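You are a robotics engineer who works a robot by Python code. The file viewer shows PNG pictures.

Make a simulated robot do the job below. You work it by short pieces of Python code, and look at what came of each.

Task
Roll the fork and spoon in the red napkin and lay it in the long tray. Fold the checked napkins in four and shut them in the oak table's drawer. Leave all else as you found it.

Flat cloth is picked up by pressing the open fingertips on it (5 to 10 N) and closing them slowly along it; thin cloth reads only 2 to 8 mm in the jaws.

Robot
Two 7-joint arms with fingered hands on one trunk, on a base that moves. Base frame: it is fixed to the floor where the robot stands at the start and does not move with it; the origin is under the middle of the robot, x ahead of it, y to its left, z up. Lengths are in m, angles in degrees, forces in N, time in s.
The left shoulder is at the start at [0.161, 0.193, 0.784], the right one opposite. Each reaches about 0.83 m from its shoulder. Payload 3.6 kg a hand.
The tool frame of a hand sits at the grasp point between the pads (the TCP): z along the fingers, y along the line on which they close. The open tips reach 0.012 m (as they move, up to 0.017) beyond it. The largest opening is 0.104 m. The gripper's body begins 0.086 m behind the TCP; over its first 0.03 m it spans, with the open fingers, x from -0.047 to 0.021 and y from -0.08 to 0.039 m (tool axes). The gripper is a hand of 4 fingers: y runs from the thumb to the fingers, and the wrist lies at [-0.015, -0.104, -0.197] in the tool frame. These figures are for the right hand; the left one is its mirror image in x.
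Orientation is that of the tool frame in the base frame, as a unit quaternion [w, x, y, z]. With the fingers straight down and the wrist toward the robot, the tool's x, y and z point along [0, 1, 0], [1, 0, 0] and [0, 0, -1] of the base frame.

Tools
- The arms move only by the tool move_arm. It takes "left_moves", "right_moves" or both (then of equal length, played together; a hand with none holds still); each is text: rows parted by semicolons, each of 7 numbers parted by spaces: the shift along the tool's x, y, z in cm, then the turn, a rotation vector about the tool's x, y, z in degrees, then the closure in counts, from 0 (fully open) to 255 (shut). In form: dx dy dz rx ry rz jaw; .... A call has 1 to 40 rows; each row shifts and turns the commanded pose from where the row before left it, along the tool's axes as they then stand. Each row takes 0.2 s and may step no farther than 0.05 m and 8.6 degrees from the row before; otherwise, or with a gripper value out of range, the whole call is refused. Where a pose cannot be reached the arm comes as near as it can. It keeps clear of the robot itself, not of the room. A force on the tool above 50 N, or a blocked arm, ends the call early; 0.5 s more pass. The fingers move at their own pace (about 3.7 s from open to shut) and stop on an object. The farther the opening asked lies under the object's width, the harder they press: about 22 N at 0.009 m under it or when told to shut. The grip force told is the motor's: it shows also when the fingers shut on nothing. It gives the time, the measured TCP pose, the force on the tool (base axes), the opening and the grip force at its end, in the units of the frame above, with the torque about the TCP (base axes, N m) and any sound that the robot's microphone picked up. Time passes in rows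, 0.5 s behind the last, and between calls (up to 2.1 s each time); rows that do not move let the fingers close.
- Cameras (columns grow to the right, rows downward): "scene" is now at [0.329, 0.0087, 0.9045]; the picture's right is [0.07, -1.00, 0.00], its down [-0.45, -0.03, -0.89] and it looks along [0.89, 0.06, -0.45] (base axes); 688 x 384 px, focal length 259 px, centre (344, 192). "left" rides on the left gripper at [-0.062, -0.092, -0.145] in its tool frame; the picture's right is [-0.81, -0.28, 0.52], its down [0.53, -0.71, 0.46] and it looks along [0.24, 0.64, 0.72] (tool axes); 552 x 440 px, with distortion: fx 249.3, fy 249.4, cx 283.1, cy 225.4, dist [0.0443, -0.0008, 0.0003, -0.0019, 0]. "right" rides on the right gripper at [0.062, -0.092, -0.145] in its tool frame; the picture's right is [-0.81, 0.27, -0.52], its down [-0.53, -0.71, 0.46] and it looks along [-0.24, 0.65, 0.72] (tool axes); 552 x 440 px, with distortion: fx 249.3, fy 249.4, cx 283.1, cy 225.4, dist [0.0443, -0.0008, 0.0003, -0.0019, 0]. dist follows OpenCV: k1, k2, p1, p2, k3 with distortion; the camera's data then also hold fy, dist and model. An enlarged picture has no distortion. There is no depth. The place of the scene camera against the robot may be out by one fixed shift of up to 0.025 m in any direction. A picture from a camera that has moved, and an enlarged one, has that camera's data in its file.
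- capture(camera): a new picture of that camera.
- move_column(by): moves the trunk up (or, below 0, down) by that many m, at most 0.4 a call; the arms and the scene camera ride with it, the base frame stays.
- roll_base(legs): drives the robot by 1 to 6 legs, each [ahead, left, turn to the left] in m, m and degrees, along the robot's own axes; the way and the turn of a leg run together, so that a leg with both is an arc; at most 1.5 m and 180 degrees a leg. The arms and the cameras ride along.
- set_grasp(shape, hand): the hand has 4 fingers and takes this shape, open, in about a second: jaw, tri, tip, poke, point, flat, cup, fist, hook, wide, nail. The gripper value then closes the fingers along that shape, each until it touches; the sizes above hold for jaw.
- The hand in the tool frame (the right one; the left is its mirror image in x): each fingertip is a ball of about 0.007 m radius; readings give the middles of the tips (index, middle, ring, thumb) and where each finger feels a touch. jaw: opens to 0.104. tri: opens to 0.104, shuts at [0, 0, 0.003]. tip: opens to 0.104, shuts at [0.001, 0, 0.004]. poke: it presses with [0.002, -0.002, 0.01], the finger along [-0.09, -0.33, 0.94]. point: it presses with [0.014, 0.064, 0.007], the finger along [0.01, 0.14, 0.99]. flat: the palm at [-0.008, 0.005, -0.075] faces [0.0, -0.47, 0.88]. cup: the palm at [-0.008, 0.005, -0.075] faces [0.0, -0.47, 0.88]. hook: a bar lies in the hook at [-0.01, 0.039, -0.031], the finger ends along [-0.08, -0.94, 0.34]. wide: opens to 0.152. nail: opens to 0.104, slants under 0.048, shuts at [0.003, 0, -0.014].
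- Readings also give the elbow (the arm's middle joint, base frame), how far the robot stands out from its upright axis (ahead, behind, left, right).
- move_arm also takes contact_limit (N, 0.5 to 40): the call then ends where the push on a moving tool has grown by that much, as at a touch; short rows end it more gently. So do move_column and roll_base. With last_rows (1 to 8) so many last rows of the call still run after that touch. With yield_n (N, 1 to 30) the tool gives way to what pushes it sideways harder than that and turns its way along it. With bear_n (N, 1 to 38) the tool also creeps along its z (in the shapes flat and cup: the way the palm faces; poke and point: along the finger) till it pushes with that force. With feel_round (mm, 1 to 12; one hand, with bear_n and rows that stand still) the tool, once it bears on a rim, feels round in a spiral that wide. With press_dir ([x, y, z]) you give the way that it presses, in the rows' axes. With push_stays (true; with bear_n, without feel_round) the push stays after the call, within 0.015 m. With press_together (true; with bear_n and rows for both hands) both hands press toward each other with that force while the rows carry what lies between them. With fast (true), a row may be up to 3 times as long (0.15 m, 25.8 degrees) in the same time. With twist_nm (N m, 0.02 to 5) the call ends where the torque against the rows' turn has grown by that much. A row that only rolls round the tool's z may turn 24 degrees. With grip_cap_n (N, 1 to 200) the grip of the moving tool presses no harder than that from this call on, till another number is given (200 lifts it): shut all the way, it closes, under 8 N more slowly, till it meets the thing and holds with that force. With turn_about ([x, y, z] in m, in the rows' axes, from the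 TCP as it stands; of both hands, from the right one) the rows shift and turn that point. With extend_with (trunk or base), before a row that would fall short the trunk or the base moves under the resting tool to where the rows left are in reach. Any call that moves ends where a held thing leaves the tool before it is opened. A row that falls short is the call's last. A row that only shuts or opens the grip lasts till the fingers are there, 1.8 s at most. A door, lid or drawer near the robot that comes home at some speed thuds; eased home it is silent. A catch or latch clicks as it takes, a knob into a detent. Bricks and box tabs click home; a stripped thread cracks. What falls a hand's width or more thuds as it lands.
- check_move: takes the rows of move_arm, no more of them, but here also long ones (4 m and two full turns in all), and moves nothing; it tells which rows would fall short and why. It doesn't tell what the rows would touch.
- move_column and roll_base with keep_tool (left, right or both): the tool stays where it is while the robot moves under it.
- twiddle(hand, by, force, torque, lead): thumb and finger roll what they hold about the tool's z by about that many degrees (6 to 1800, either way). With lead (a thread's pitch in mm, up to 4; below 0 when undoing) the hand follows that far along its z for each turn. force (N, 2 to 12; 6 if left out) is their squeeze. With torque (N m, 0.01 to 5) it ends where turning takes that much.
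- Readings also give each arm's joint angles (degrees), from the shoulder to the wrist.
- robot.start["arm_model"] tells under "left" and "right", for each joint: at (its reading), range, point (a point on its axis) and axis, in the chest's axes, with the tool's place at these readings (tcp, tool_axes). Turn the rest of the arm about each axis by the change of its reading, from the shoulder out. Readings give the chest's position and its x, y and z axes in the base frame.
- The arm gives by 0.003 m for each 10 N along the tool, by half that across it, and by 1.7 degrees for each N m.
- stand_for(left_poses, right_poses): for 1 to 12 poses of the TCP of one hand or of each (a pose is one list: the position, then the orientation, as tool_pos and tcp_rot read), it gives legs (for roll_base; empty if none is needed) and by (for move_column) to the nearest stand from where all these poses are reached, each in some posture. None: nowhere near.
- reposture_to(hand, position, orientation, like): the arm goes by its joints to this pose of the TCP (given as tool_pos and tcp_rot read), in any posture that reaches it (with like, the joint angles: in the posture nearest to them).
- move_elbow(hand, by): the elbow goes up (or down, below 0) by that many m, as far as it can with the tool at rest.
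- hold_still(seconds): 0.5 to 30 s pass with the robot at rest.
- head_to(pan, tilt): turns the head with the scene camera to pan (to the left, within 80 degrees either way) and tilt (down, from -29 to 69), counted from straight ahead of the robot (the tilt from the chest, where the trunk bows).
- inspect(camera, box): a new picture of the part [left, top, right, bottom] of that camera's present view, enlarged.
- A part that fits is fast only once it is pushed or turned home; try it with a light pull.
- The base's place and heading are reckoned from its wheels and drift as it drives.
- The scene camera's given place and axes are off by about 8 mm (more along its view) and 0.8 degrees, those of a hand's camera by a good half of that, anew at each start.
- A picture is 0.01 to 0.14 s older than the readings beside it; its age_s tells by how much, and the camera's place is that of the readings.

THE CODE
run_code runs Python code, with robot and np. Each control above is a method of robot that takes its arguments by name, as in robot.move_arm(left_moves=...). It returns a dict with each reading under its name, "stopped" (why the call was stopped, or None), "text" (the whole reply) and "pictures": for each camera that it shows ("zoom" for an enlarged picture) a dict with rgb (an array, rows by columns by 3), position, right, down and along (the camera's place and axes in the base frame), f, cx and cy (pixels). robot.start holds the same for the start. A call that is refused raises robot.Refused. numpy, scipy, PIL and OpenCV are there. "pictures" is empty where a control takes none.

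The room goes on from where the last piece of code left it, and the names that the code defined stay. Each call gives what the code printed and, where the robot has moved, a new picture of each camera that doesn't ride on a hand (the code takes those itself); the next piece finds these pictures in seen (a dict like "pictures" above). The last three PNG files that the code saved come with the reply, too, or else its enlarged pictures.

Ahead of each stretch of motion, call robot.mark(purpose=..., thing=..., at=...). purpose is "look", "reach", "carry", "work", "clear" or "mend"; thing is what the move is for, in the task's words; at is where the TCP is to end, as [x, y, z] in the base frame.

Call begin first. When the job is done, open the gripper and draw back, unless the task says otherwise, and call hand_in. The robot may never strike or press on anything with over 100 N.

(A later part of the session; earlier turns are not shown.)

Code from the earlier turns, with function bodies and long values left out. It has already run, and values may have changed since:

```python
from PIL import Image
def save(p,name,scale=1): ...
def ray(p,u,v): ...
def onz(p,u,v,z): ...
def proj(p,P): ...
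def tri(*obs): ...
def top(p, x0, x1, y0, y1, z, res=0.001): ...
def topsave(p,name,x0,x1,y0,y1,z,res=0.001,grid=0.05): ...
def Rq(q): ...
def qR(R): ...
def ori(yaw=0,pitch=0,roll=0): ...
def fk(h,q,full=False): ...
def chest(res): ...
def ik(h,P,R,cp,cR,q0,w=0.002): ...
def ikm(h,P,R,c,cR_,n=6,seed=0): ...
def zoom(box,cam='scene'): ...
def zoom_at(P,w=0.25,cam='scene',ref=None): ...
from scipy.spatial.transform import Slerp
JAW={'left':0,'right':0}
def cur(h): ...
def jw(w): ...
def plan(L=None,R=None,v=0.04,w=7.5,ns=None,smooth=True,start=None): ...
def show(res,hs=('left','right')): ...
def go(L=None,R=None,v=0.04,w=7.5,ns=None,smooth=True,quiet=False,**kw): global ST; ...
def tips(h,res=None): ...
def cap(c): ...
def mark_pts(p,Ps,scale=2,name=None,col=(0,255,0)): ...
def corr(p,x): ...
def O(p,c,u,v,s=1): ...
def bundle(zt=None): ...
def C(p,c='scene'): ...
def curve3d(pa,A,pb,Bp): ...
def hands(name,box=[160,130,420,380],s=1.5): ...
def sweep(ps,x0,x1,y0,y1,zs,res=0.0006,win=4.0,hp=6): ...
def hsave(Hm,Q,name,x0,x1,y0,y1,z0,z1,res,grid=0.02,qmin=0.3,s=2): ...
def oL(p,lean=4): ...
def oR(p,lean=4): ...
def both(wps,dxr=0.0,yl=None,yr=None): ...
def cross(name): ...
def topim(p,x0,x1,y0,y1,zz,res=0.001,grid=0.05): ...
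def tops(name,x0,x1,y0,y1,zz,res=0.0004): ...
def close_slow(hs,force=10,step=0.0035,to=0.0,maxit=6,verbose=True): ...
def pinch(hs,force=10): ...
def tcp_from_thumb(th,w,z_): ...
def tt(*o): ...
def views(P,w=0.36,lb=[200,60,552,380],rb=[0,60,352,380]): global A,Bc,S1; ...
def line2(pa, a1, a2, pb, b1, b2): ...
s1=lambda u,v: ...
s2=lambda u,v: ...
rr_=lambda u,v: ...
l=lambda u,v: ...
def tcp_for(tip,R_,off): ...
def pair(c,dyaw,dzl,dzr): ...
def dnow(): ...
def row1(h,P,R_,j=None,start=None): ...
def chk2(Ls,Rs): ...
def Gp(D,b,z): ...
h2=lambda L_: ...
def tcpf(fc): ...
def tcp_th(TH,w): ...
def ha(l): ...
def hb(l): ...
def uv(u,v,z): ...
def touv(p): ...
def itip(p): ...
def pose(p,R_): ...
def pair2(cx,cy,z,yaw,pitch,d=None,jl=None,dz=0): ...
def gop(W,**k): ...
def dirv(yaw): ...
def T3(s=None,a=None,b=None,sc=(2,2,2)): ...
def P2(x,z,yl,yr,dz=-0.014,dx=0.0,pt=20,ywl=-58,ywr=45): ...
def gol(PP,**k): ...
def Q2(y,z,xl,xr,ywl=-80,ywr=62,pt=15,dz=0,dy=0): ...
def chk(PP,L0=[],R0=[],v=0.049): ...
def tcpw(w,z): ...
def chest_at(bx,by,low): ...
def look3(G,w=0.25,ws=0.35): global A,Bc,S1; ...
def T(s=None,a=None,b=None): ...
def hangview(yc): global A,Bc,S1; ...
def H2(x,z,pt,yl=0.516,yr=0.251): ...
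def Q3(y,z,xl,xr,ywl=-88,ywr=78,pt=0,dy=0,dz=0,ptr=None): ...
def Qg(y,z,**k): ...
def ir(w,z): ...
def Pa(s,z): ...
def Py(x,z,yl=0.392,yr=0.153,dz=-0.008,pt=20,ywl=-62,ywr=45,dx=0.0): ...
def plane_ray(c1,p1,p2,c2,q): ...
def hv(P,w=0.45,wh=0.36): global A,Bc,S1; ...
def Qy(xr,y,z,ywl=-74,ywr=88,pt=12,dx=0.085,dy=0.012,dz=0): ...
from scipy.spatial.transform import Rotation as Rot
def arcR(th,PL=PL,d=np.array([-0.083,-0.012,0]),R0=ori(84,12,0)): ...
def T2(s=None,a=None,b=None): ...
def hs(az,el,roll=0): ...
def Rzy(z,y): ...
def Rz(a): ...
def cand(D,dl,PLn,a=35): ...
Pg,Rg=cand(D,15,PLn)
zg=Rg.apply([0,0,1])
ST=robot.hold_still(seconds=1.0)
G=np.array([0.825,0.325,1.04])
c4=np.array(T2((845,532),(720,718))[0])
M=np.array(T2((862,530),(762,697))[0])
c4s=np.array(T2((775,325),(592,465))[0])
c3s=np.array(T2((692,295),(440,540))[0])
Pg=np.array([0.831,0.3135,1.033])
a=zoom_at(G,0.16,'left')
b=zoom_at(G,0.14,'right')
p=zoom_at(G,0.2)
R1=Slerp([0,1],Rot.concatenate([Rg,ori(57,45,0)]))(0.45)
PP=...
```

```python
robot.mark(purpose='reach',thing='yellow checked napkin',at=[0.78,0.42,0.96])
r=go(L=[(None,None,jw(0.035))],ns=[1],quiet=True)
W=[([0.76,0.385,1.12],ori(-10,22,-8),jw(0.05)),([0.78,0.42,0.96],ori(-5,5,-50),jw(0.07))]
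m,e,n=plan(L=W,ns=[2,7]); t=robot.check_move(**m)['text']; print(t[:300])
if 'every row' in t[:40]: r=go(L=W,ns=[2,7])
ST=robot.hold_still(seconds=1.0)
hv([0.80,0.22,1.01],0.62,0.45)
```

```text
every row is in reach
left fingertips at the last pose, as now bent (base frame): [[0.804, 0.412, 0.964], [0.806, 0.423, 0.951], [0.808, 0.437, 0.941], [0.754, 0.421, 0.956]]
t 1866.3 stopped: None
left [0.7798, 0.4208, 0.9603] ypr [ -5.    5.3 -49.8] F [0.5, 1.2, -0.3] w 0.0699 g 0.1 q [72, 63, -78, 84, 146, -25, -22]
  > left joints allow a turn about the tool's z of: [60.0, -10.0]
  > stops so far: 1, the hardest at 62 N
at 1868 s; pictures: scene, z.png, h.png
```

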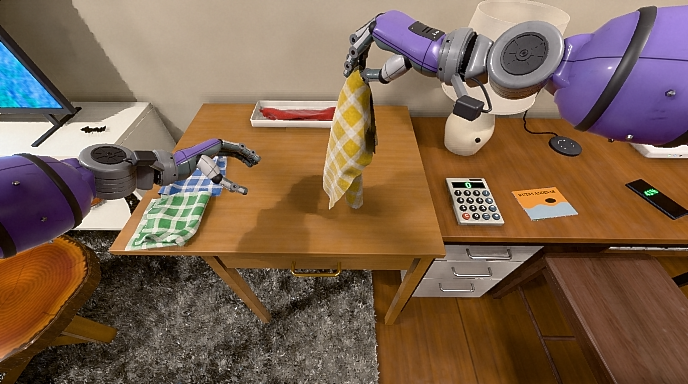

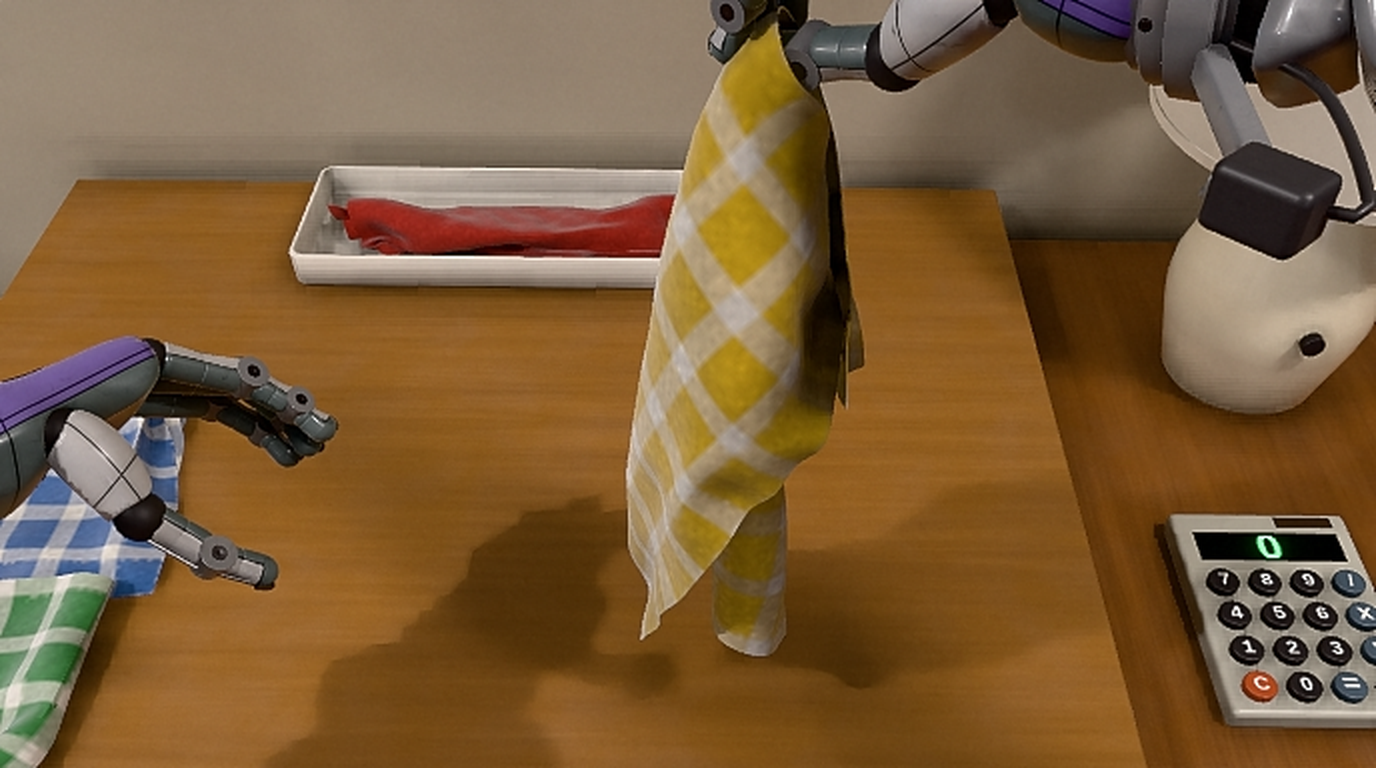

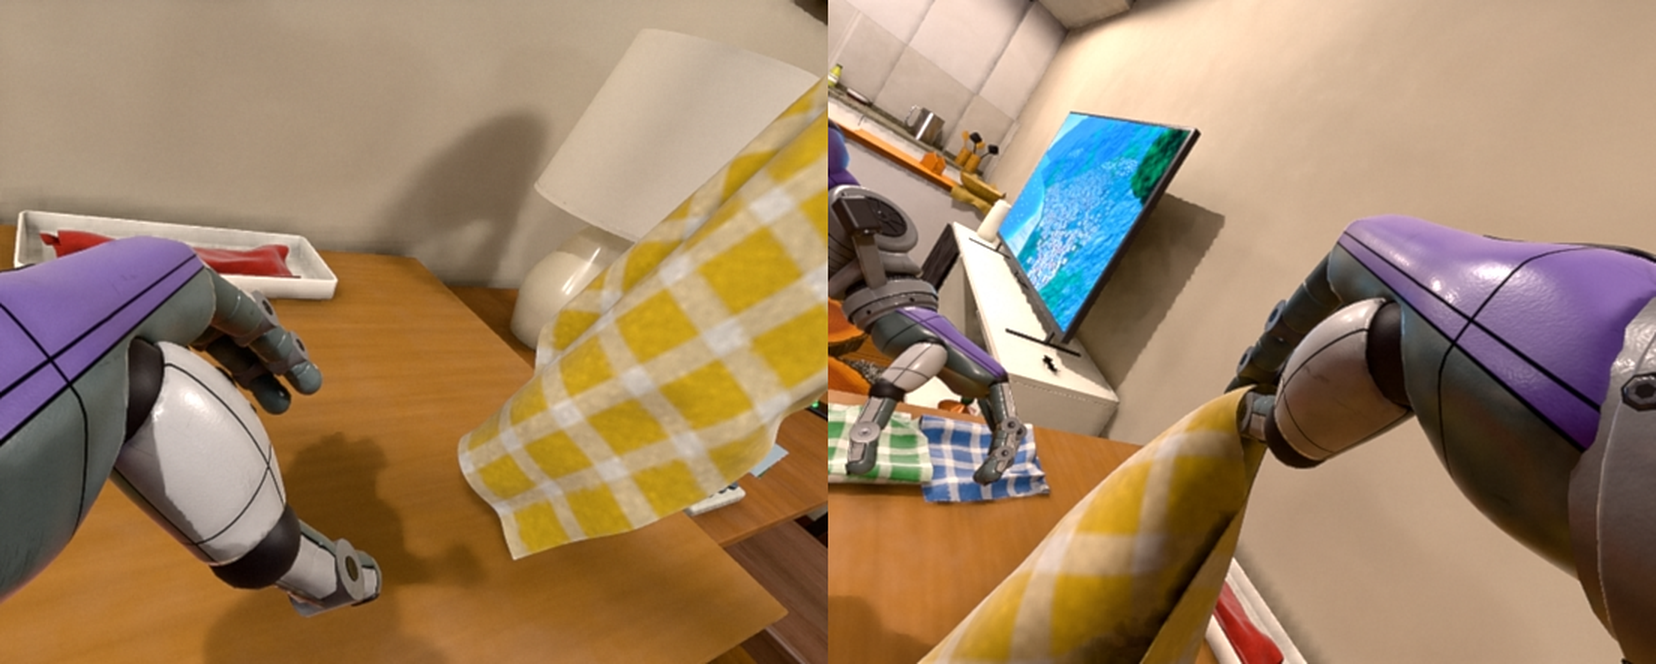

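```python
W=[([0.80,0.26,1.19],ori(88,45,0),None)]
m,e,n=plan(R=W,ns=[7]); t=robot.check_move(**m)['text']; print(t[:400])
if 'every row' in t[:40]: r=go(R=W,ns=[7])
ST=robot.hold_still(seconds=1.0)
G=np.array([0.80,0.28,0.95])
a=zoom_at(G,0.34,'left'); A2=C(a,'left'); save(a,'a.png',2)
p=zoom_at(G+[0,0,0.04],0.5); save(p,'z.png',2); S2=C(p)
```

```text
every row is in reach
right fingertips at the last pose, as now bent (base frame): [[0.795, 0.268, 1.192], [0.812, 0.265, 1.193], [0.828, 0.261, 1.193], [0.8, 0.259, 1.189]]
t 1872.5 stopped: None
right [0.7995, 0.2598, 1.1902] ypr [88.  44.9 -0.1] F [0.3, -1.2, -0.1] w 0.0032 g 20.2 q [91, 28, -63, 72, 139, -53, -67]
  > right joints allow a turn about the tool's z of: [80.0, -50.0]
  > stops so far: 1, the hardest at 62 N
at 1874 s; pictures: scene, a.png, z.png
```

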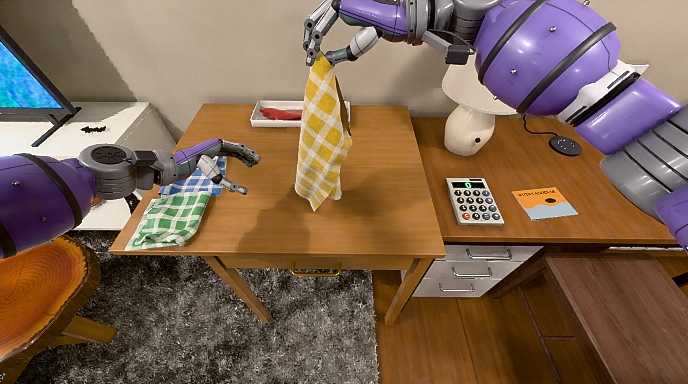

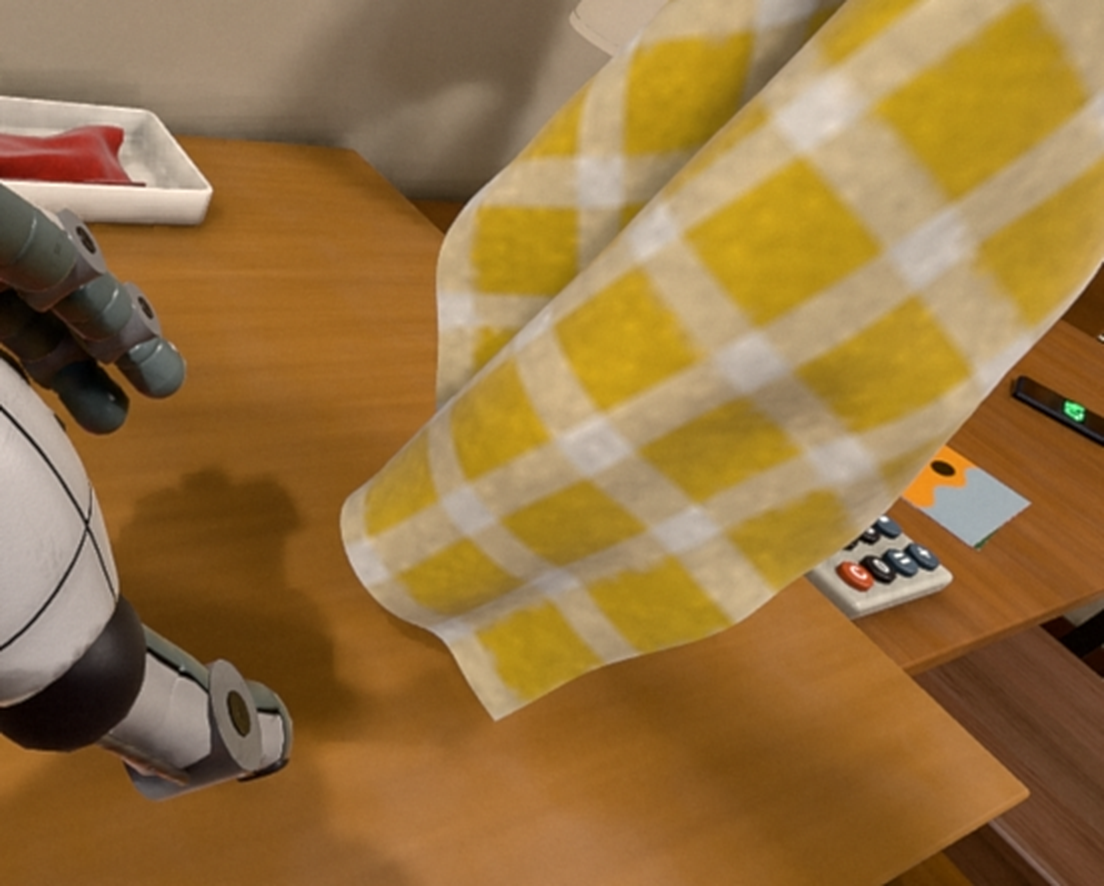

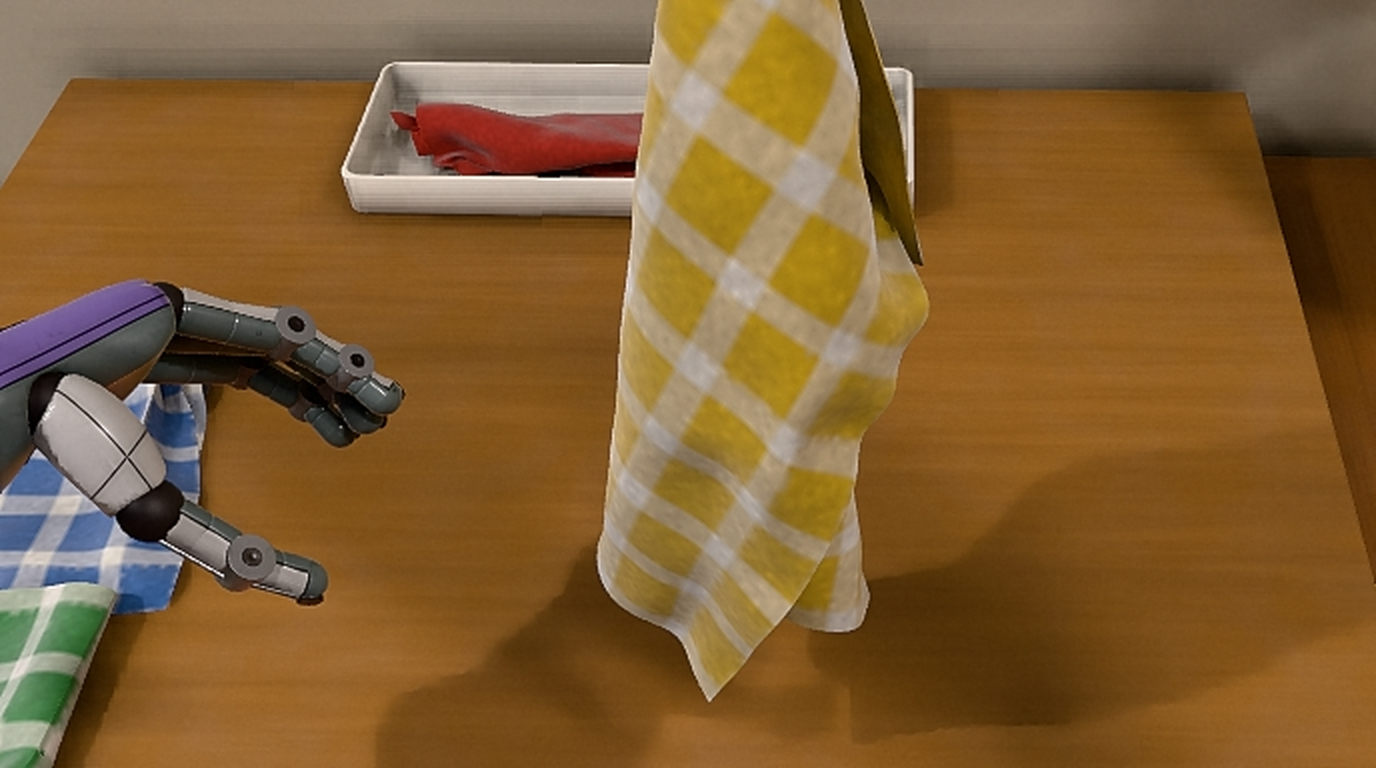

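```python
robot.mark(purpose='look',thing='yellow checked napkin',at=[0.79,0.24,1.19])
W=[([0.79,0.24,1.19],ori(15,30,10),None)]
m,e,n=plan(R=W,ns=[12]); t=robot.check_move(**m)['text']; print(t[:400])
if 'every row' in t[:40]: r=go(R=W,ns=[12])
ST=robot.hold_still(seconds=1.0)
G=np.array([0.79,0.25,0.95])
a=zoom_at(G,0.34,'left'); A2=C(a,'left'); save(a,'a.png',2)
p=zoom_at(G+[0,0,0.04],0.5); save(p,'z.png',2); S2=C(p)
```

```text
every row is in reach
right fingertips at the last pose, as now bent (base frame): [[0.796, 0.247, 1.191], [0.8, 0.232, 1.19], [0.803, 0.215, 1.188], [0.788, 0.239, 1.189]]
t 1878.1 stopped: None
right [0.7901, 0.2403, 1.1896] ypr [15.2 30.  10.1] F [0.7, -1.1, -0.1] w 0.0029 g 19.9 q [76, 22, -48, 117, 23, -80, 52]
  > right joints allow a turn about the tool's z of: [50.0, -220.0]
  > stops so far: 1, the hardest at 62 N
at 1880 s; pictures: scene, a.png, z.png
```

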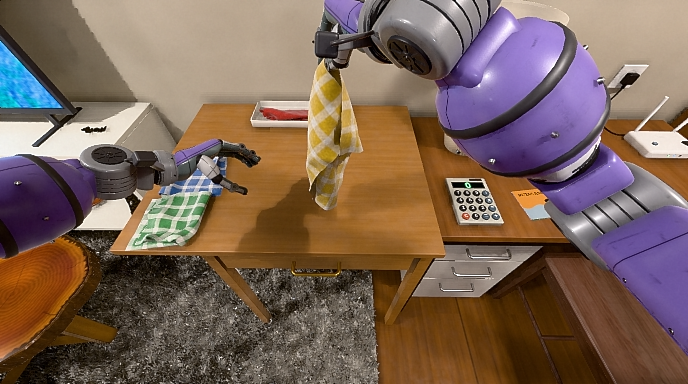

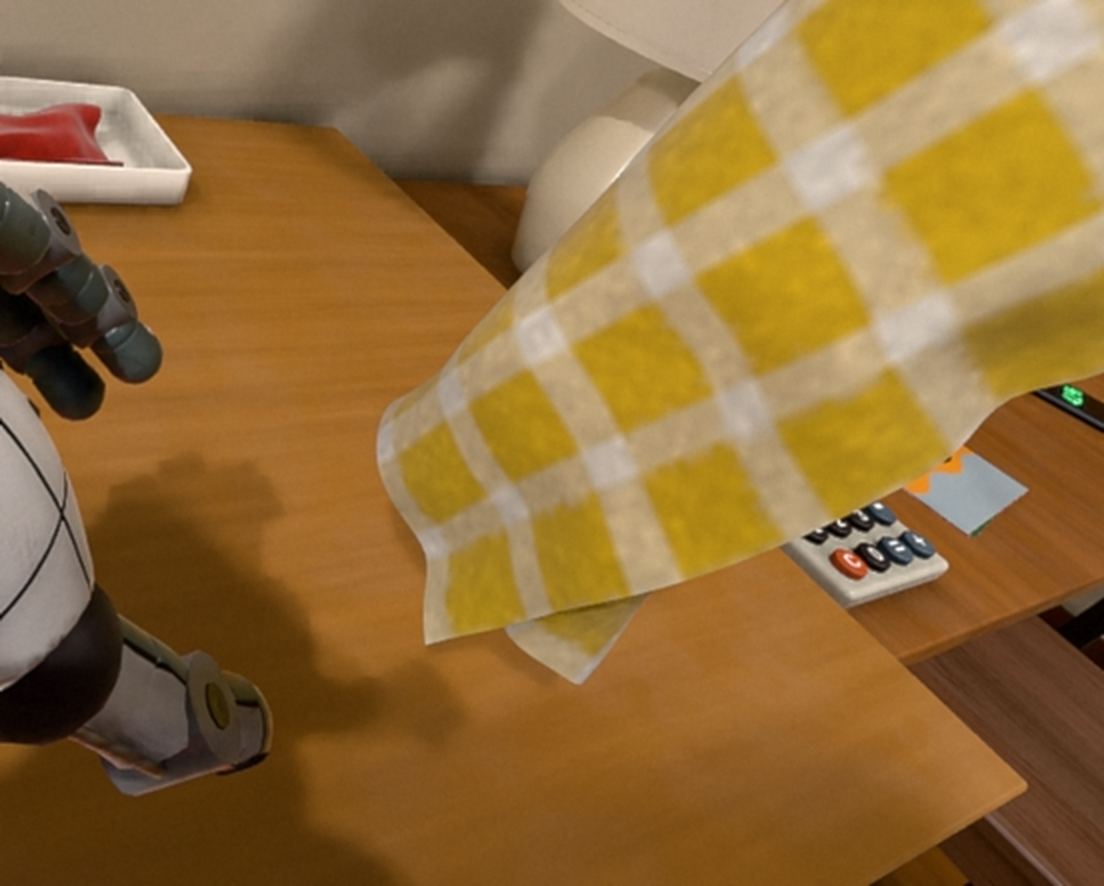

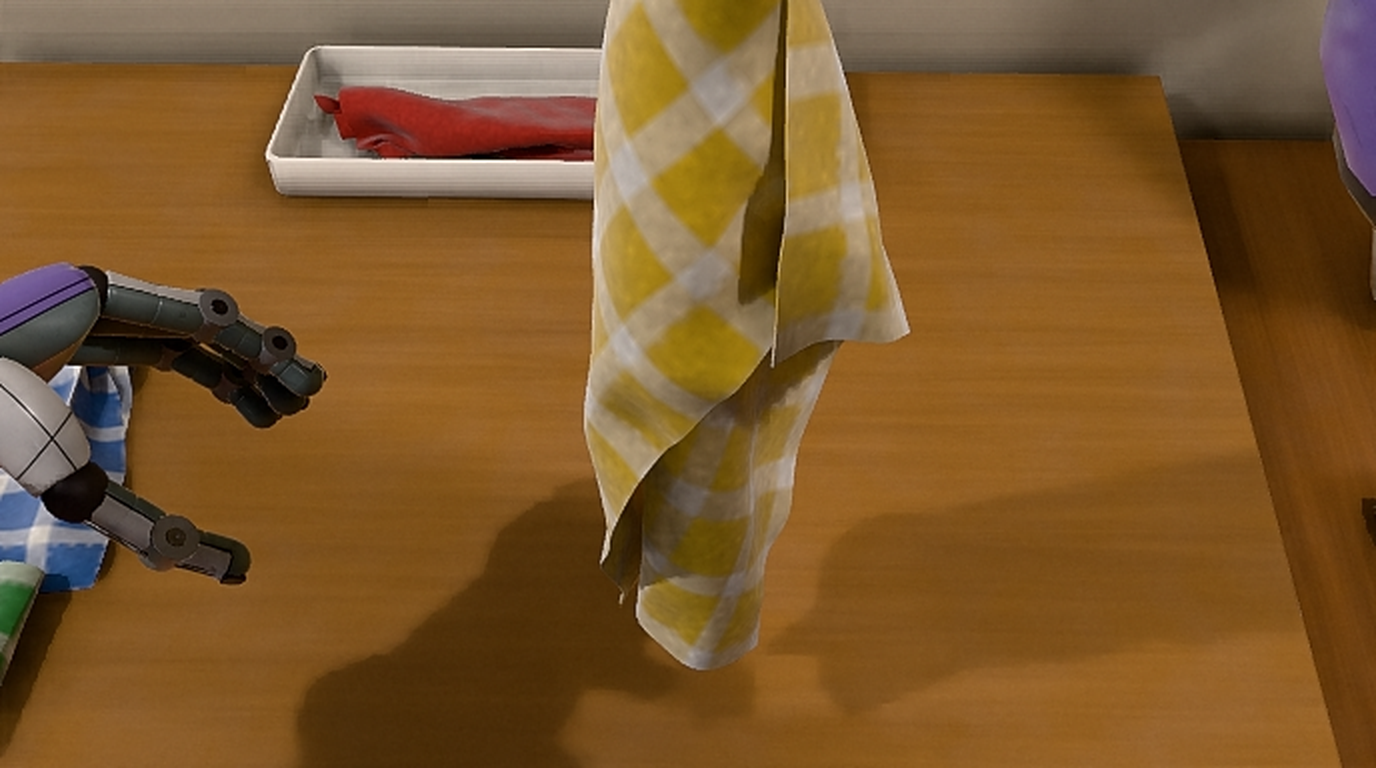

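```python
print(T2((603,562),(427,643)),T2((700,668),(580,683)),T2((622,600),(385,440)))
for zr,pt,xr_ in [(1.38,55,0.76),(1.38,65,0.76),(1.35,55,0.76)]:
    zl=zr-0.29-0.05
    s=chk([(([xr_+0.01,0.36,zl],ori(0,0,-130),None),([xr_,0.24,zr],ori(90,pt,0),None)),(([xr_+0.02,0.27,zl+0.065],ori(0,0,-135),None),([xr_,0.24,zr],ori(90,pt,0),None))])
    print(zr,pt,s[:400].replace('\n',' | '))
R_=ori(0,0,-130); print('z',np.round(R_.apply([0,0,1]),2),'wrist',np.round(R_.apply([0.015,-0.104,-0.197]),3),'cam',np.round(R_.apply([-0.062,-0.092,-0.145]),3),'ring',np.round(R_.apply([0.028,0,0]),3))
```

```text
([0.7835, 0.3005, 0.8834], [0.0103, 0.0103]) ([0.7503, 0.255, 0.8735], [0.0015, 0.0015]) ([0.8114, 0.2927, 0.8876], [0.0305, 0.0305])
1.38 55 every row is in reach
1.38 65 every row is in reach
1.35 55 every row is in reach
z [ 0.   -0.77  0.64] wrist [-0.104  0.141 -0.138] cam [-0.092  0.151 -0.046] ring [ 0.    -0.018 -0.021]
at 1882 s; pictures: scene
```

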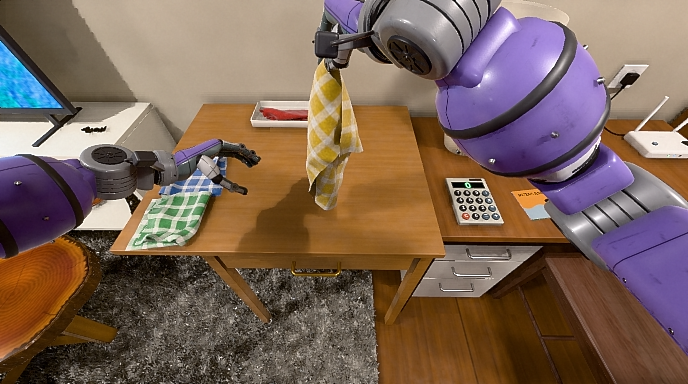

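```python
robot.mark(purpose='reach',thing='yellow checked napkin',at=[0.77,0.34,1.02])
r=gol([(([0.77,0.35,1.02],ori(0,0,-125),jw(0.04)),([0.76,0.24,1.385],ori(90,55,0),None))],ns=[14])
print(ST['left_elbow'],ST['right_elbow'])
ST=robot.hold_still(seconds=1.0)
G=np.array([0.77,0.26,1.11])
a=zoom_at(G,0.26,'left'); A2=C(a,'left'); save(a,'a.png',2)
p=zoom_at(G,0.34); save(p,'z.png',2); S2=C(p)
```

```text
t 1885.4 stopped: None
left [0.7697, 0.3491, 1.0199] ypr [  -0.1   -0.  -124.9] F [0.1, 1.0, 0.3] w 0.0399 g 0.1 q [32, 13, -2, 62, 142, -65, -8]
right [0.7607, 0.2393, 1.3851] ypr [90.2 55.  -0.1] F [0.2, -0.9, 0.0] w 0.0028 g 19.8 q [91, 18, -26, 76, 116, -68, -39]
  > left joints allow a turn about the tool's z of: [40.0, -100.0]
  > right joints allow a turn about the tool's z of: [190.0, -50.0]
  > stops so far: 1, the hardest at 62 N
[0.392, 0.47, 0.983] [0.585, -0.069, 1.213]
at 1887 s; pictures: scene, a.png, z.png
```

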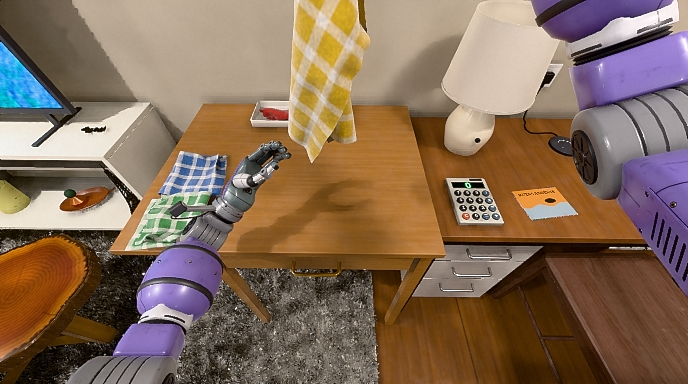

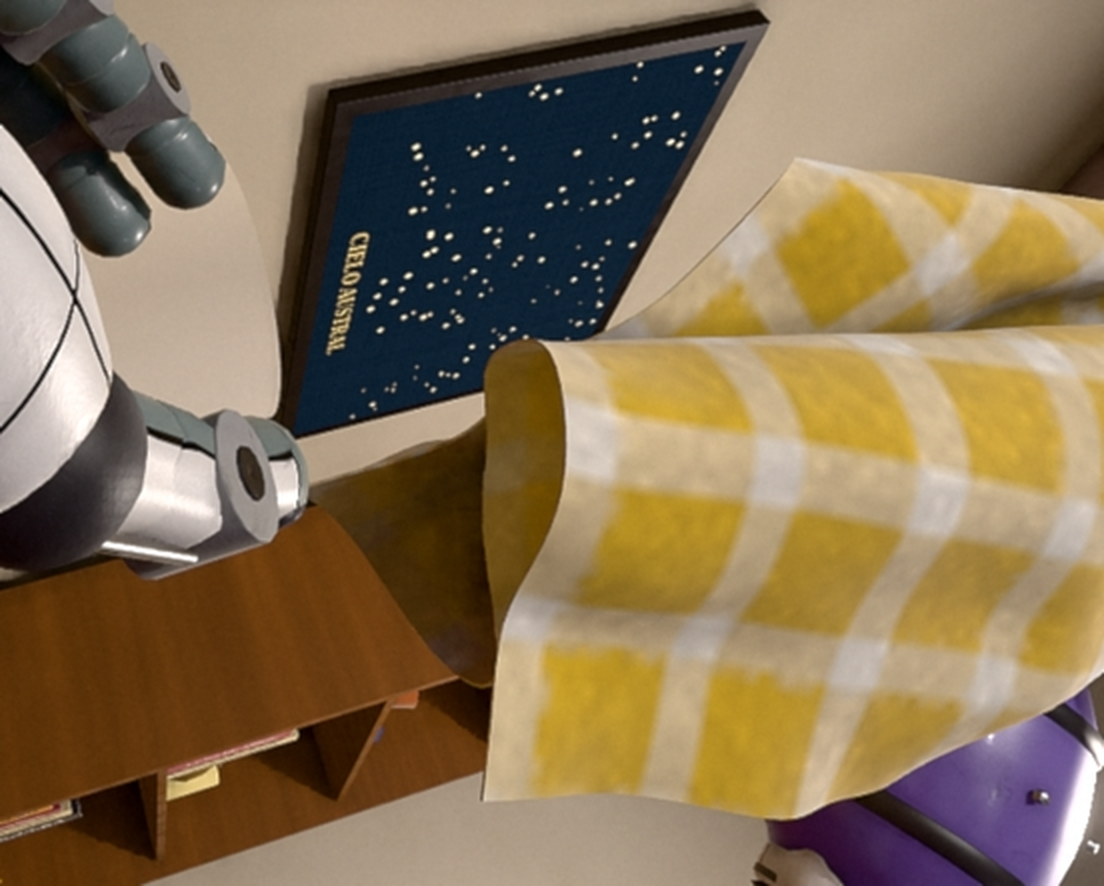

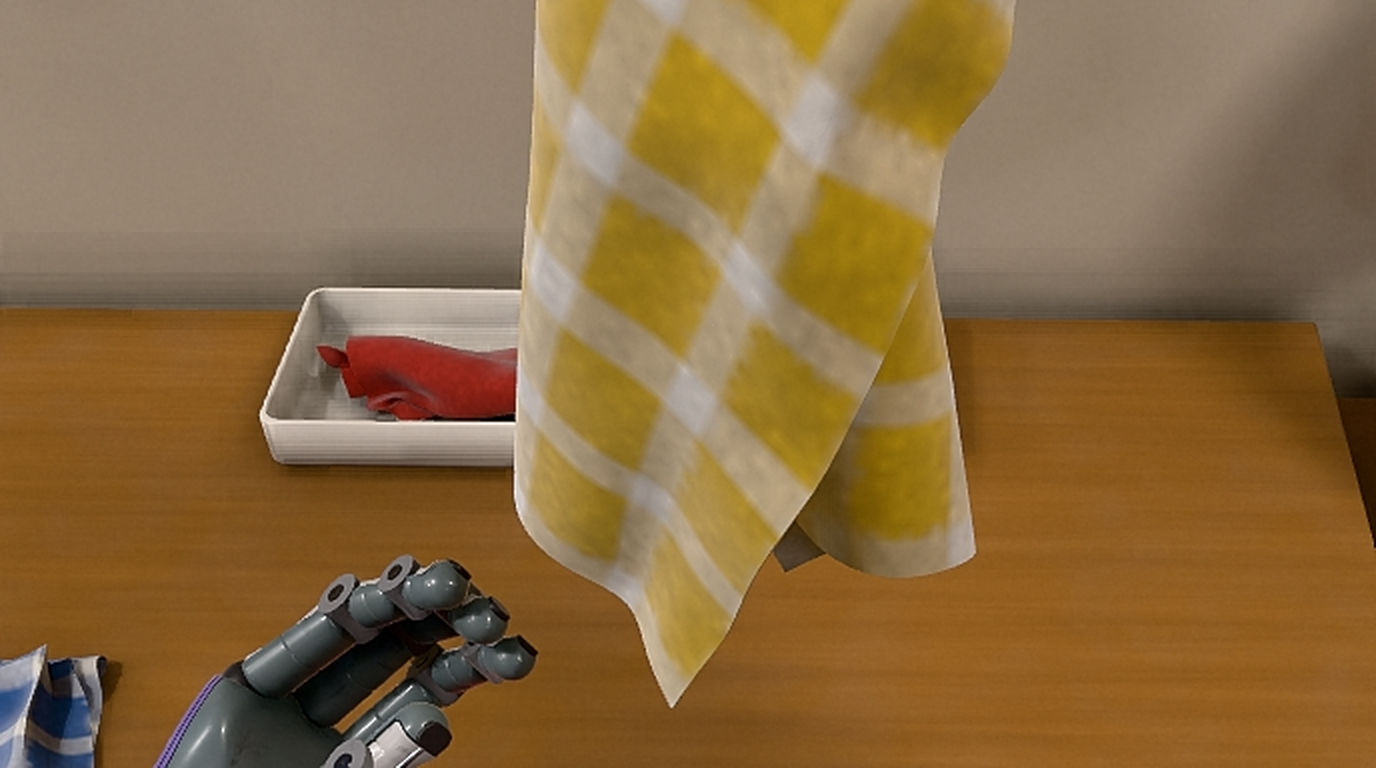

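```python
print('c0',T2((672,708),(484,800)),'c1',T2((625,598),(505,625)),'c2',T2((520,520),(565,450)))
print('far corner',T2((785,570),(305,492)))
for s in [(835,560),(900,577),(965,562)]:
    print(s,sorted([(T2(s,a_)[1][0],a_,T2(s,a_)[0]) for a_ in [(492,680),(470,682),(440,655),(400,610),(365,560),(335,520),(495,620),(488,540)]])[:2])
print(A2['position'])
for a_ in [(545,345),(490,365),(485,480),(490,560),(495,620),(480,685)]:
    print(a_,[np.round(onz(A2,a_[0]/2,a_[1]/2,z),3).tolist() for z in (1.075,1.085,1.095,1.105)])
a=zoom_at([0.765,0.265,1.09],0.12,'left'); im=np.clip(a['rgb'].astype(float)/255,0,1)**0.5*255; Image.fromarray(im.astype('uint8')).resize((1104,886),Image.LANCZOS).save('b.png'); A3=C(a,'left')
```

```text
c0 ([0.7061, 0.268, 1.0622], [0.0025, 0.0025]) c1 ([0.7304, 0.2801, 1.076], [0.0034, 0.0034]) c2 ([0.7477, 0.3077, 1.089], [0.0015, 0.0015])
far corner ([0.7763, 0.2449, 1.0529], [0.0012, 0.0012])
(835, 560) [(0.0001, (365, 560), [0.7634, 0.2297, 1.0658]), (0.0019, (335, 520), [0.7728, 0.2309, 1.0604])]
(900, 577) [(0.0003, (470, 682), [0.7352, 0.2122, 1.084]), (0.001, (440, 655), [0.7422, 0.2125, 1.0789])]
(965, 562) [(0.0015, (470, 682), [0.7378, 0.1964, 1.0882]), (0.0022, (440, 655), [0.7453, 0.1964, 1.0829])]
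[0.6732 0.501  0.9911]
(545, 345) [[0.75, 0.344, 1.075], [0.759, 0.325, 1.085], [0.768, 0.307, 1.095], [0.778, 0.288, 1.105]]
(490, 365) [[0.76, 0.322, 1.075], [0.77, 0.301, 1.085], [0.78, 0.28, 1.095], [0.79, 0.258, 1.105]]
(485, 480) [[0.749, 0.297, 1.075], [0.758, 0.273, 1.085], [0.767, 0.248, 1.095], [0.776, 0.224, 1.105]]
(490, 560) [[0.74, 0.282, 1.075], [0.748, 0.256, 1.085], [0.756, 0.23, 1.095], [0.763, 0.204, 1.105]]
(495, 620) [[0.732, 0.271, 1.075], [0.739, 0.243, 1.085], [0.746, 0.216, 1.095], [0.753, 0.189, 1.105]]
(480, 685) [[0.727, 0.246, 1.075], [0.733, 0.216, 1.085], [0.74, 0.186, 1.095], [0.746, 0.156, 1.105]]
at 1890 s; pictures: b.png
```

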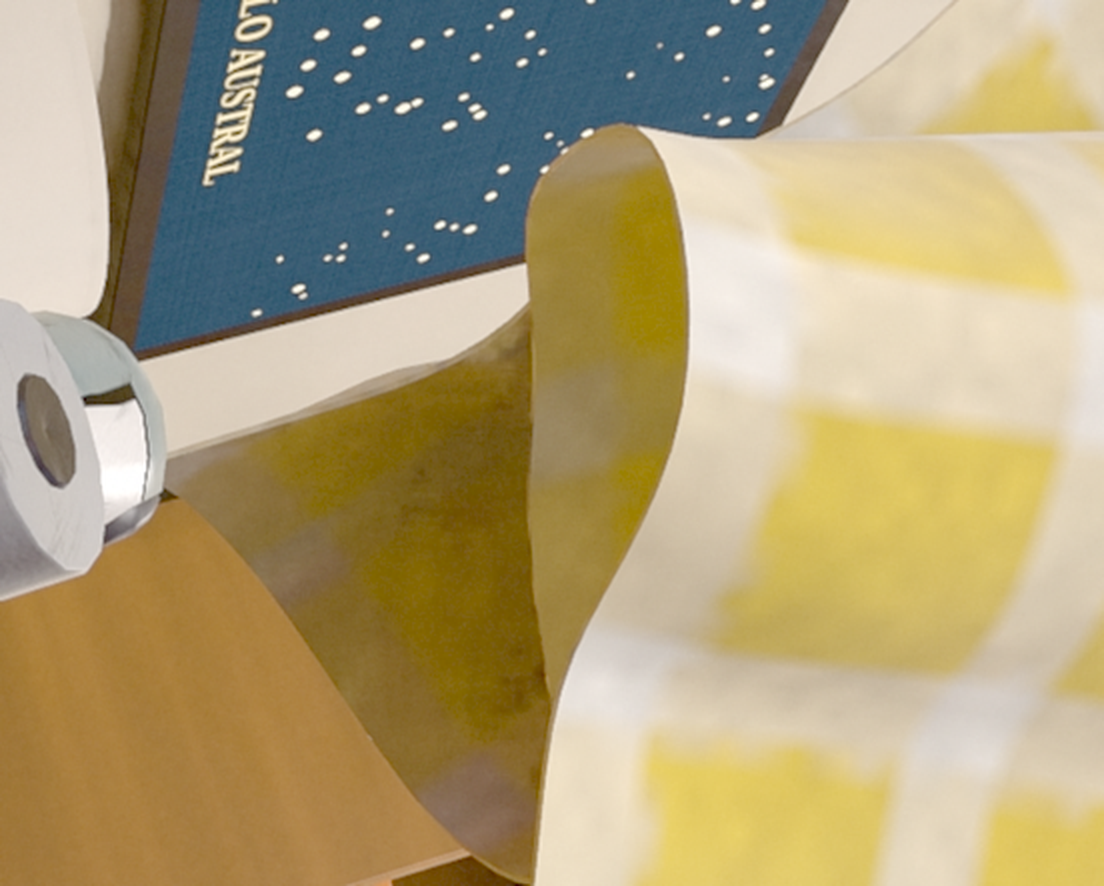

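```python
print([np.round(onz(A3,u/2,v/2,1.093),4).tolist() for u,v in [(570,150),(530,365),(532,475),(545,680)]])
ST=robot.set_grasp(shape='tip',hand='left'); JAW['left']=0
Rl=ori(-26,0,-132); zl=Rl.apply([0,0,1]); yl=Rl.apply([0,1,0])
Mb=np.array([0.762,0.247,1.093]); Pl=Mb+[0,0,0.016]-0.005*yl
r=go(L=[(Pl-0.075*zl+[0,0,-0.005],Rl,jw(0.022))],ns=[12]); print(ST['left_fingertips']); print(tips('left'))
G=np.array([0.765,0.255,1.09])
a=zoom_at(G,0.13,'left'); A3=C(a,'left'); im=np.clip(a['rgb'].astype(float)/255,0,1)**0.6*255; Image.fromarray(im.astype('uint8')).resize((1104,886),Image.LANCZOS).save('b.png')
p=zoom_at(G,0.25); save(p,'z.png',2); S2=C(p)
```

```text
[[0.7774, 0.2963, 1.093], [0.7705, 0.263, 1.093], [0.7636, 0.2499, 1.093], [0.7488, 0.227, 1.093]]
t 1894.3 stopped: None
left [0.7821, 0.2997, 1.0543] ypr [ -26.1    0.1 -131.9] F [-0.1, 0.8, -0.2] w 0.0244 g 1.8 q [53, 10, -11, 34, 141, -88, 2]
  > left joints allow a turn about the tool's z of: [10.0, -50.0]
  > stops so far: 1, the hardest at 62 N
[[-0.0005, 0.0189, 0.0042], [0.0097, -0.0042, -0.0467], [0.025, -0.0074, -0.0546], [0.0001, -0.0212, 0.0031]]
[[0.7978 0.2889 1.0575]
 [0.7908 0.3269 1.0159]
 [0.786  0.3244 0.9992]
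 [0.762  0.3069 1.0563]]
at 1894 s; pictures: scene, b.png, z.png
```

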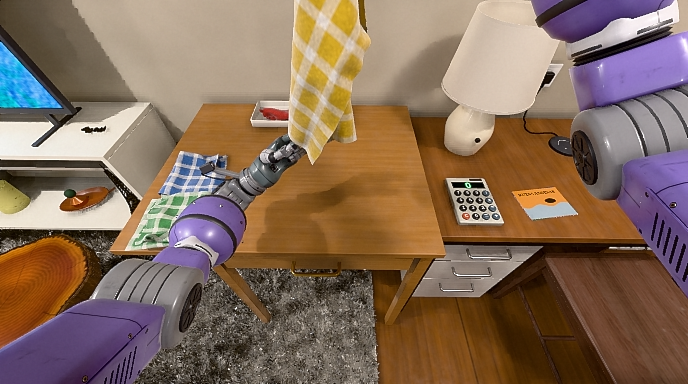

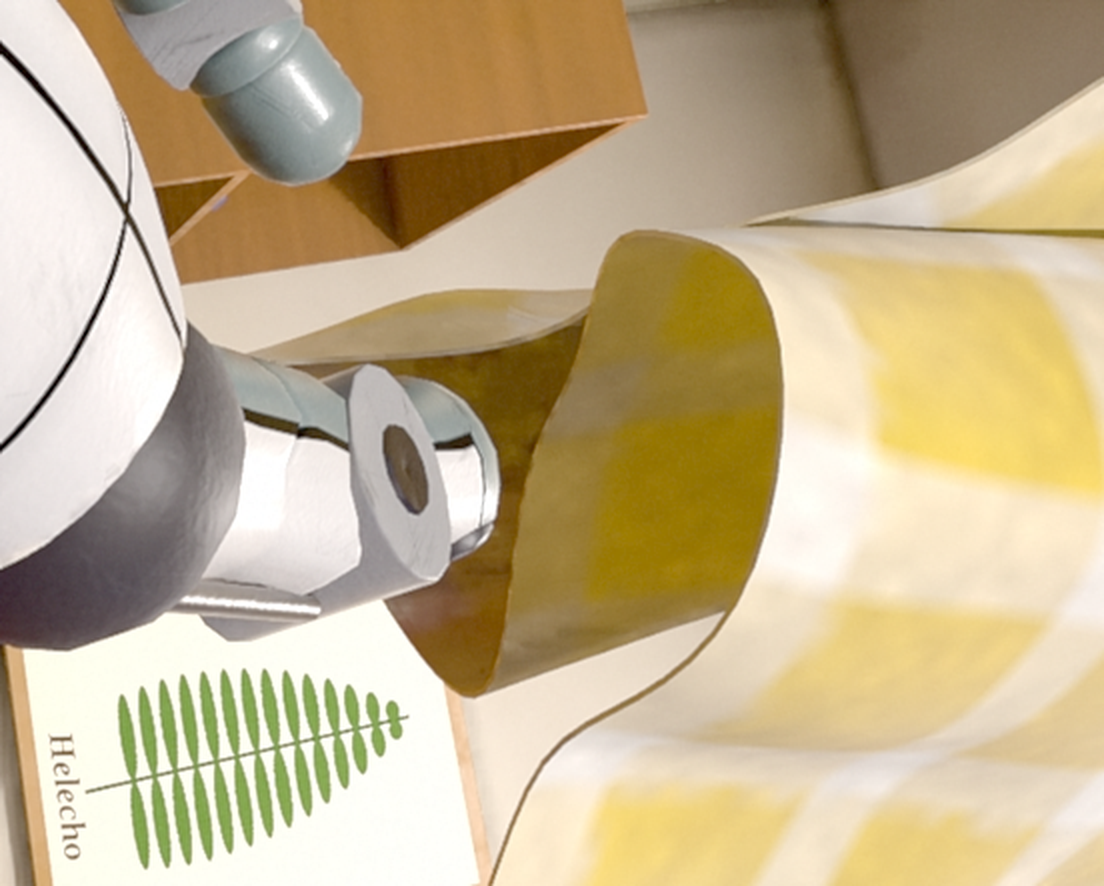

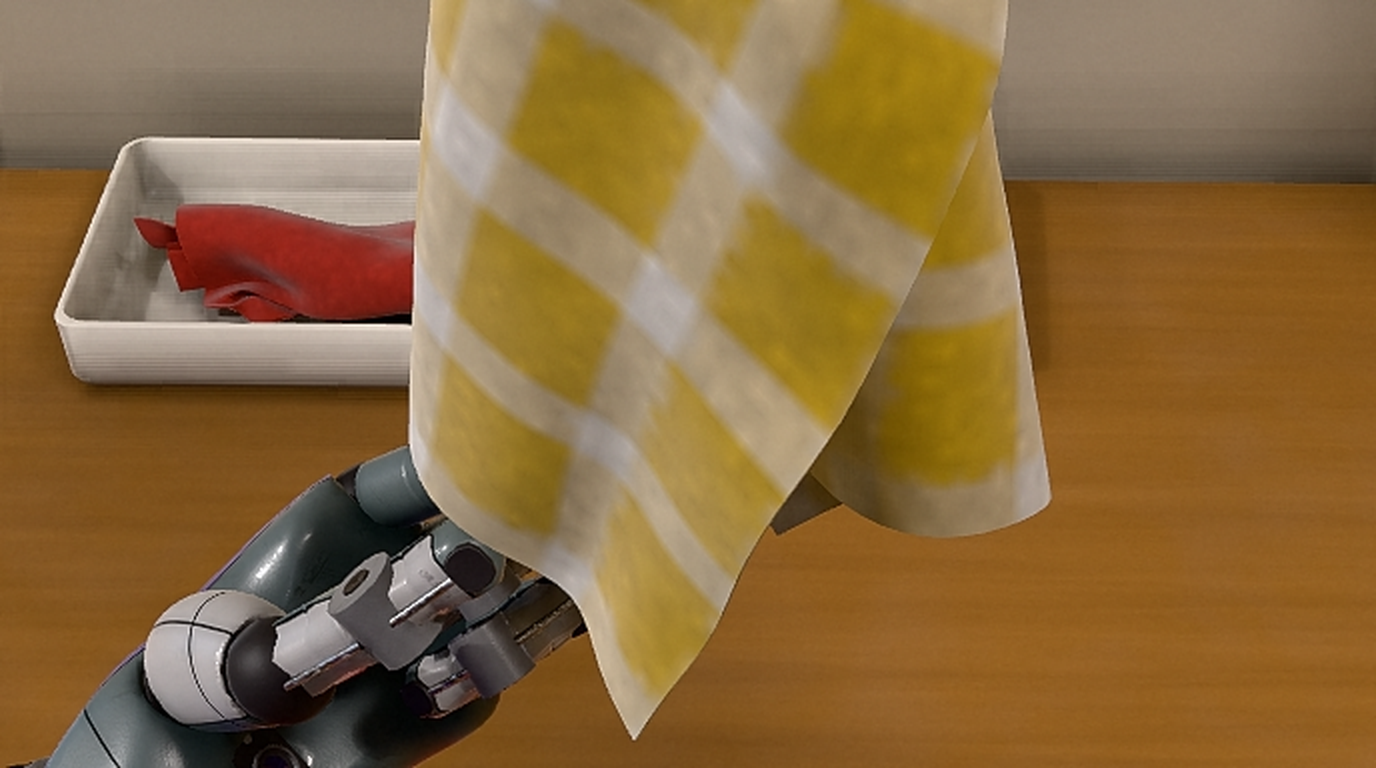

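```python
print(A3['position'])
o0=np.array(A2['position'])
def tri_pt(P_old,u,v):
    d1=(np.array(P_old)-o0); d1/=np.linalg.norm(d1); o2,d2=ray(A3,u/2,v/2)
    t=np.linalg.lstsq(np.stack([d1,-d2],1),o2-o0,rcond=None)[0]; p1=o0+t[0]*d1; p2=o2+t[1]*d2
    return np.round((p1+p2)/2,4),round(float(np.linalg.norm(p1-p2)),4)
print('c4 near edge',tri_pt([0.7705,0.263,1.093],578,362),'c4 far edge',tri_pt([0.7636,0.2499,1.093],545,432),'c3',tri_pt([0.7774,0.2963,1.093],690,238))
for u,v in [(578,362),(545,432),(505,640),(630,235)]: print((u,v),np.round(onz(A3,u/2,v/2,1.093),4))
# far flap's side hem: plane through old-view points
pa=onz(A2,305/2,492/2,1.053); 
for (u0,v0) in [(440,440),(485,420)]:
    Pq=onz(A2,u0/2,v0/2,1.09)
    print((u0,v0),sorted([(tri_pt(Pq,u,v)[1],(u,v),tri_pt(Pq,u,v)[0].tolist()) for u,v in [(350,358),(420,354),(480,346),(530,337),(560,326),(585,315)]])[:2])
```

```text
[0.7597 0.4741 1.0066]
c4 near edge (array([0.7689, 0.267 , 1.0917]), 0.0007) c4 far edge (array([0.7622, 0.2537, 1.0915]), 0.0001) c3 (array([0.7776, 0.2963, 1.0938]), 0.0014)
(578, 362) [0.769  0.2646 1.093 ]
(545, 432) [0.7623 0.25   1.093 ]
(505, 640) [0.7379 0.2206 1.093 ]
(630, 235) [0.7799 0.2859 1.093 ]
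(440, 440) [(0.0007, (480, 346), [0.7726, 0.265, 1.082]), (0.005, (530, 337), [0.7725, 0.2661, 1.0846])]
(485, 420) [(0.0004, (585, 315), [0.7739, 0.2663, 1.0941]), (0.0025, (560, 326), [0.773, 0.2682, 1.0917])]
at 1894 s; pictures: none, as the robot has not moved
```

```python
def tcp_idx(tip,w,R_=Rl): return np.array(tip)-R_.apply([-0.0005,w/2+0.0068,0.0042])
W=[(tcp_idx([0.766,0.277,1.064],0.014),Rl,jw(0.012)),(tcp_idx([0.757,0.249,1.071],0.014),Rl,jw(0.012)),(tcp_idx([0.779,0.245,1.074],0.022),Rl,jw(0.02))]
m,e,n=plan(L=W,ns=[3,3,3]); t=robot.check_move(**m)['text']; print(t[:300])
if 'every row' in t[:40]:
    r=go(L=W,ns=[3,3,3]); print(tips('left'))
def lk(G=np.array([0.765,0.255,1.09]),w=0.12):
    global A3,S2
    a=zoom_at(G,w,'left'); A3=C(a,'left'); im=np.clip(a['rgb'].astype(float)/255,0,1)**0.6*255; Image.fromarray(im.astype('uint8')).resize((1104,886),Image.LANCZOS).save('b.png')
    p=zoom_at(G,0.25); save(p,'z.png',2); S2=C(p)
lk()
```

```text
every row is in reach
left fingertips at the last pose, as now bent (base frame): [[0.78, 0.244, 1.073], [0.774, 0.283, 1.032], [0.769, 0.28, 1.015], [0.745, 0.262, 1.073]]
t 1896.6 stopped: None
left [0.7645, 0.2548, 1.0711] ypr [ -25.9    0.2 -131.9] F [-0.2, 0.4, 0.3] w 0.0195 g 0.0 q [45, 8, -13, 53, 141, -76, 6]
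  > left joints allow a turn about the tool's z of: [40.0, -70.0]
  > stops so far: 1, the hardest at 62 N
[[0.778  0.2447 1.0736]
 [0.7752 0.2828 1.0323]
 [0.7684 0.2795 1.016 ]
 [0.7481 0.2602 1.0729]]
at 1897 s; pictures: scene, b.png, z.png
```

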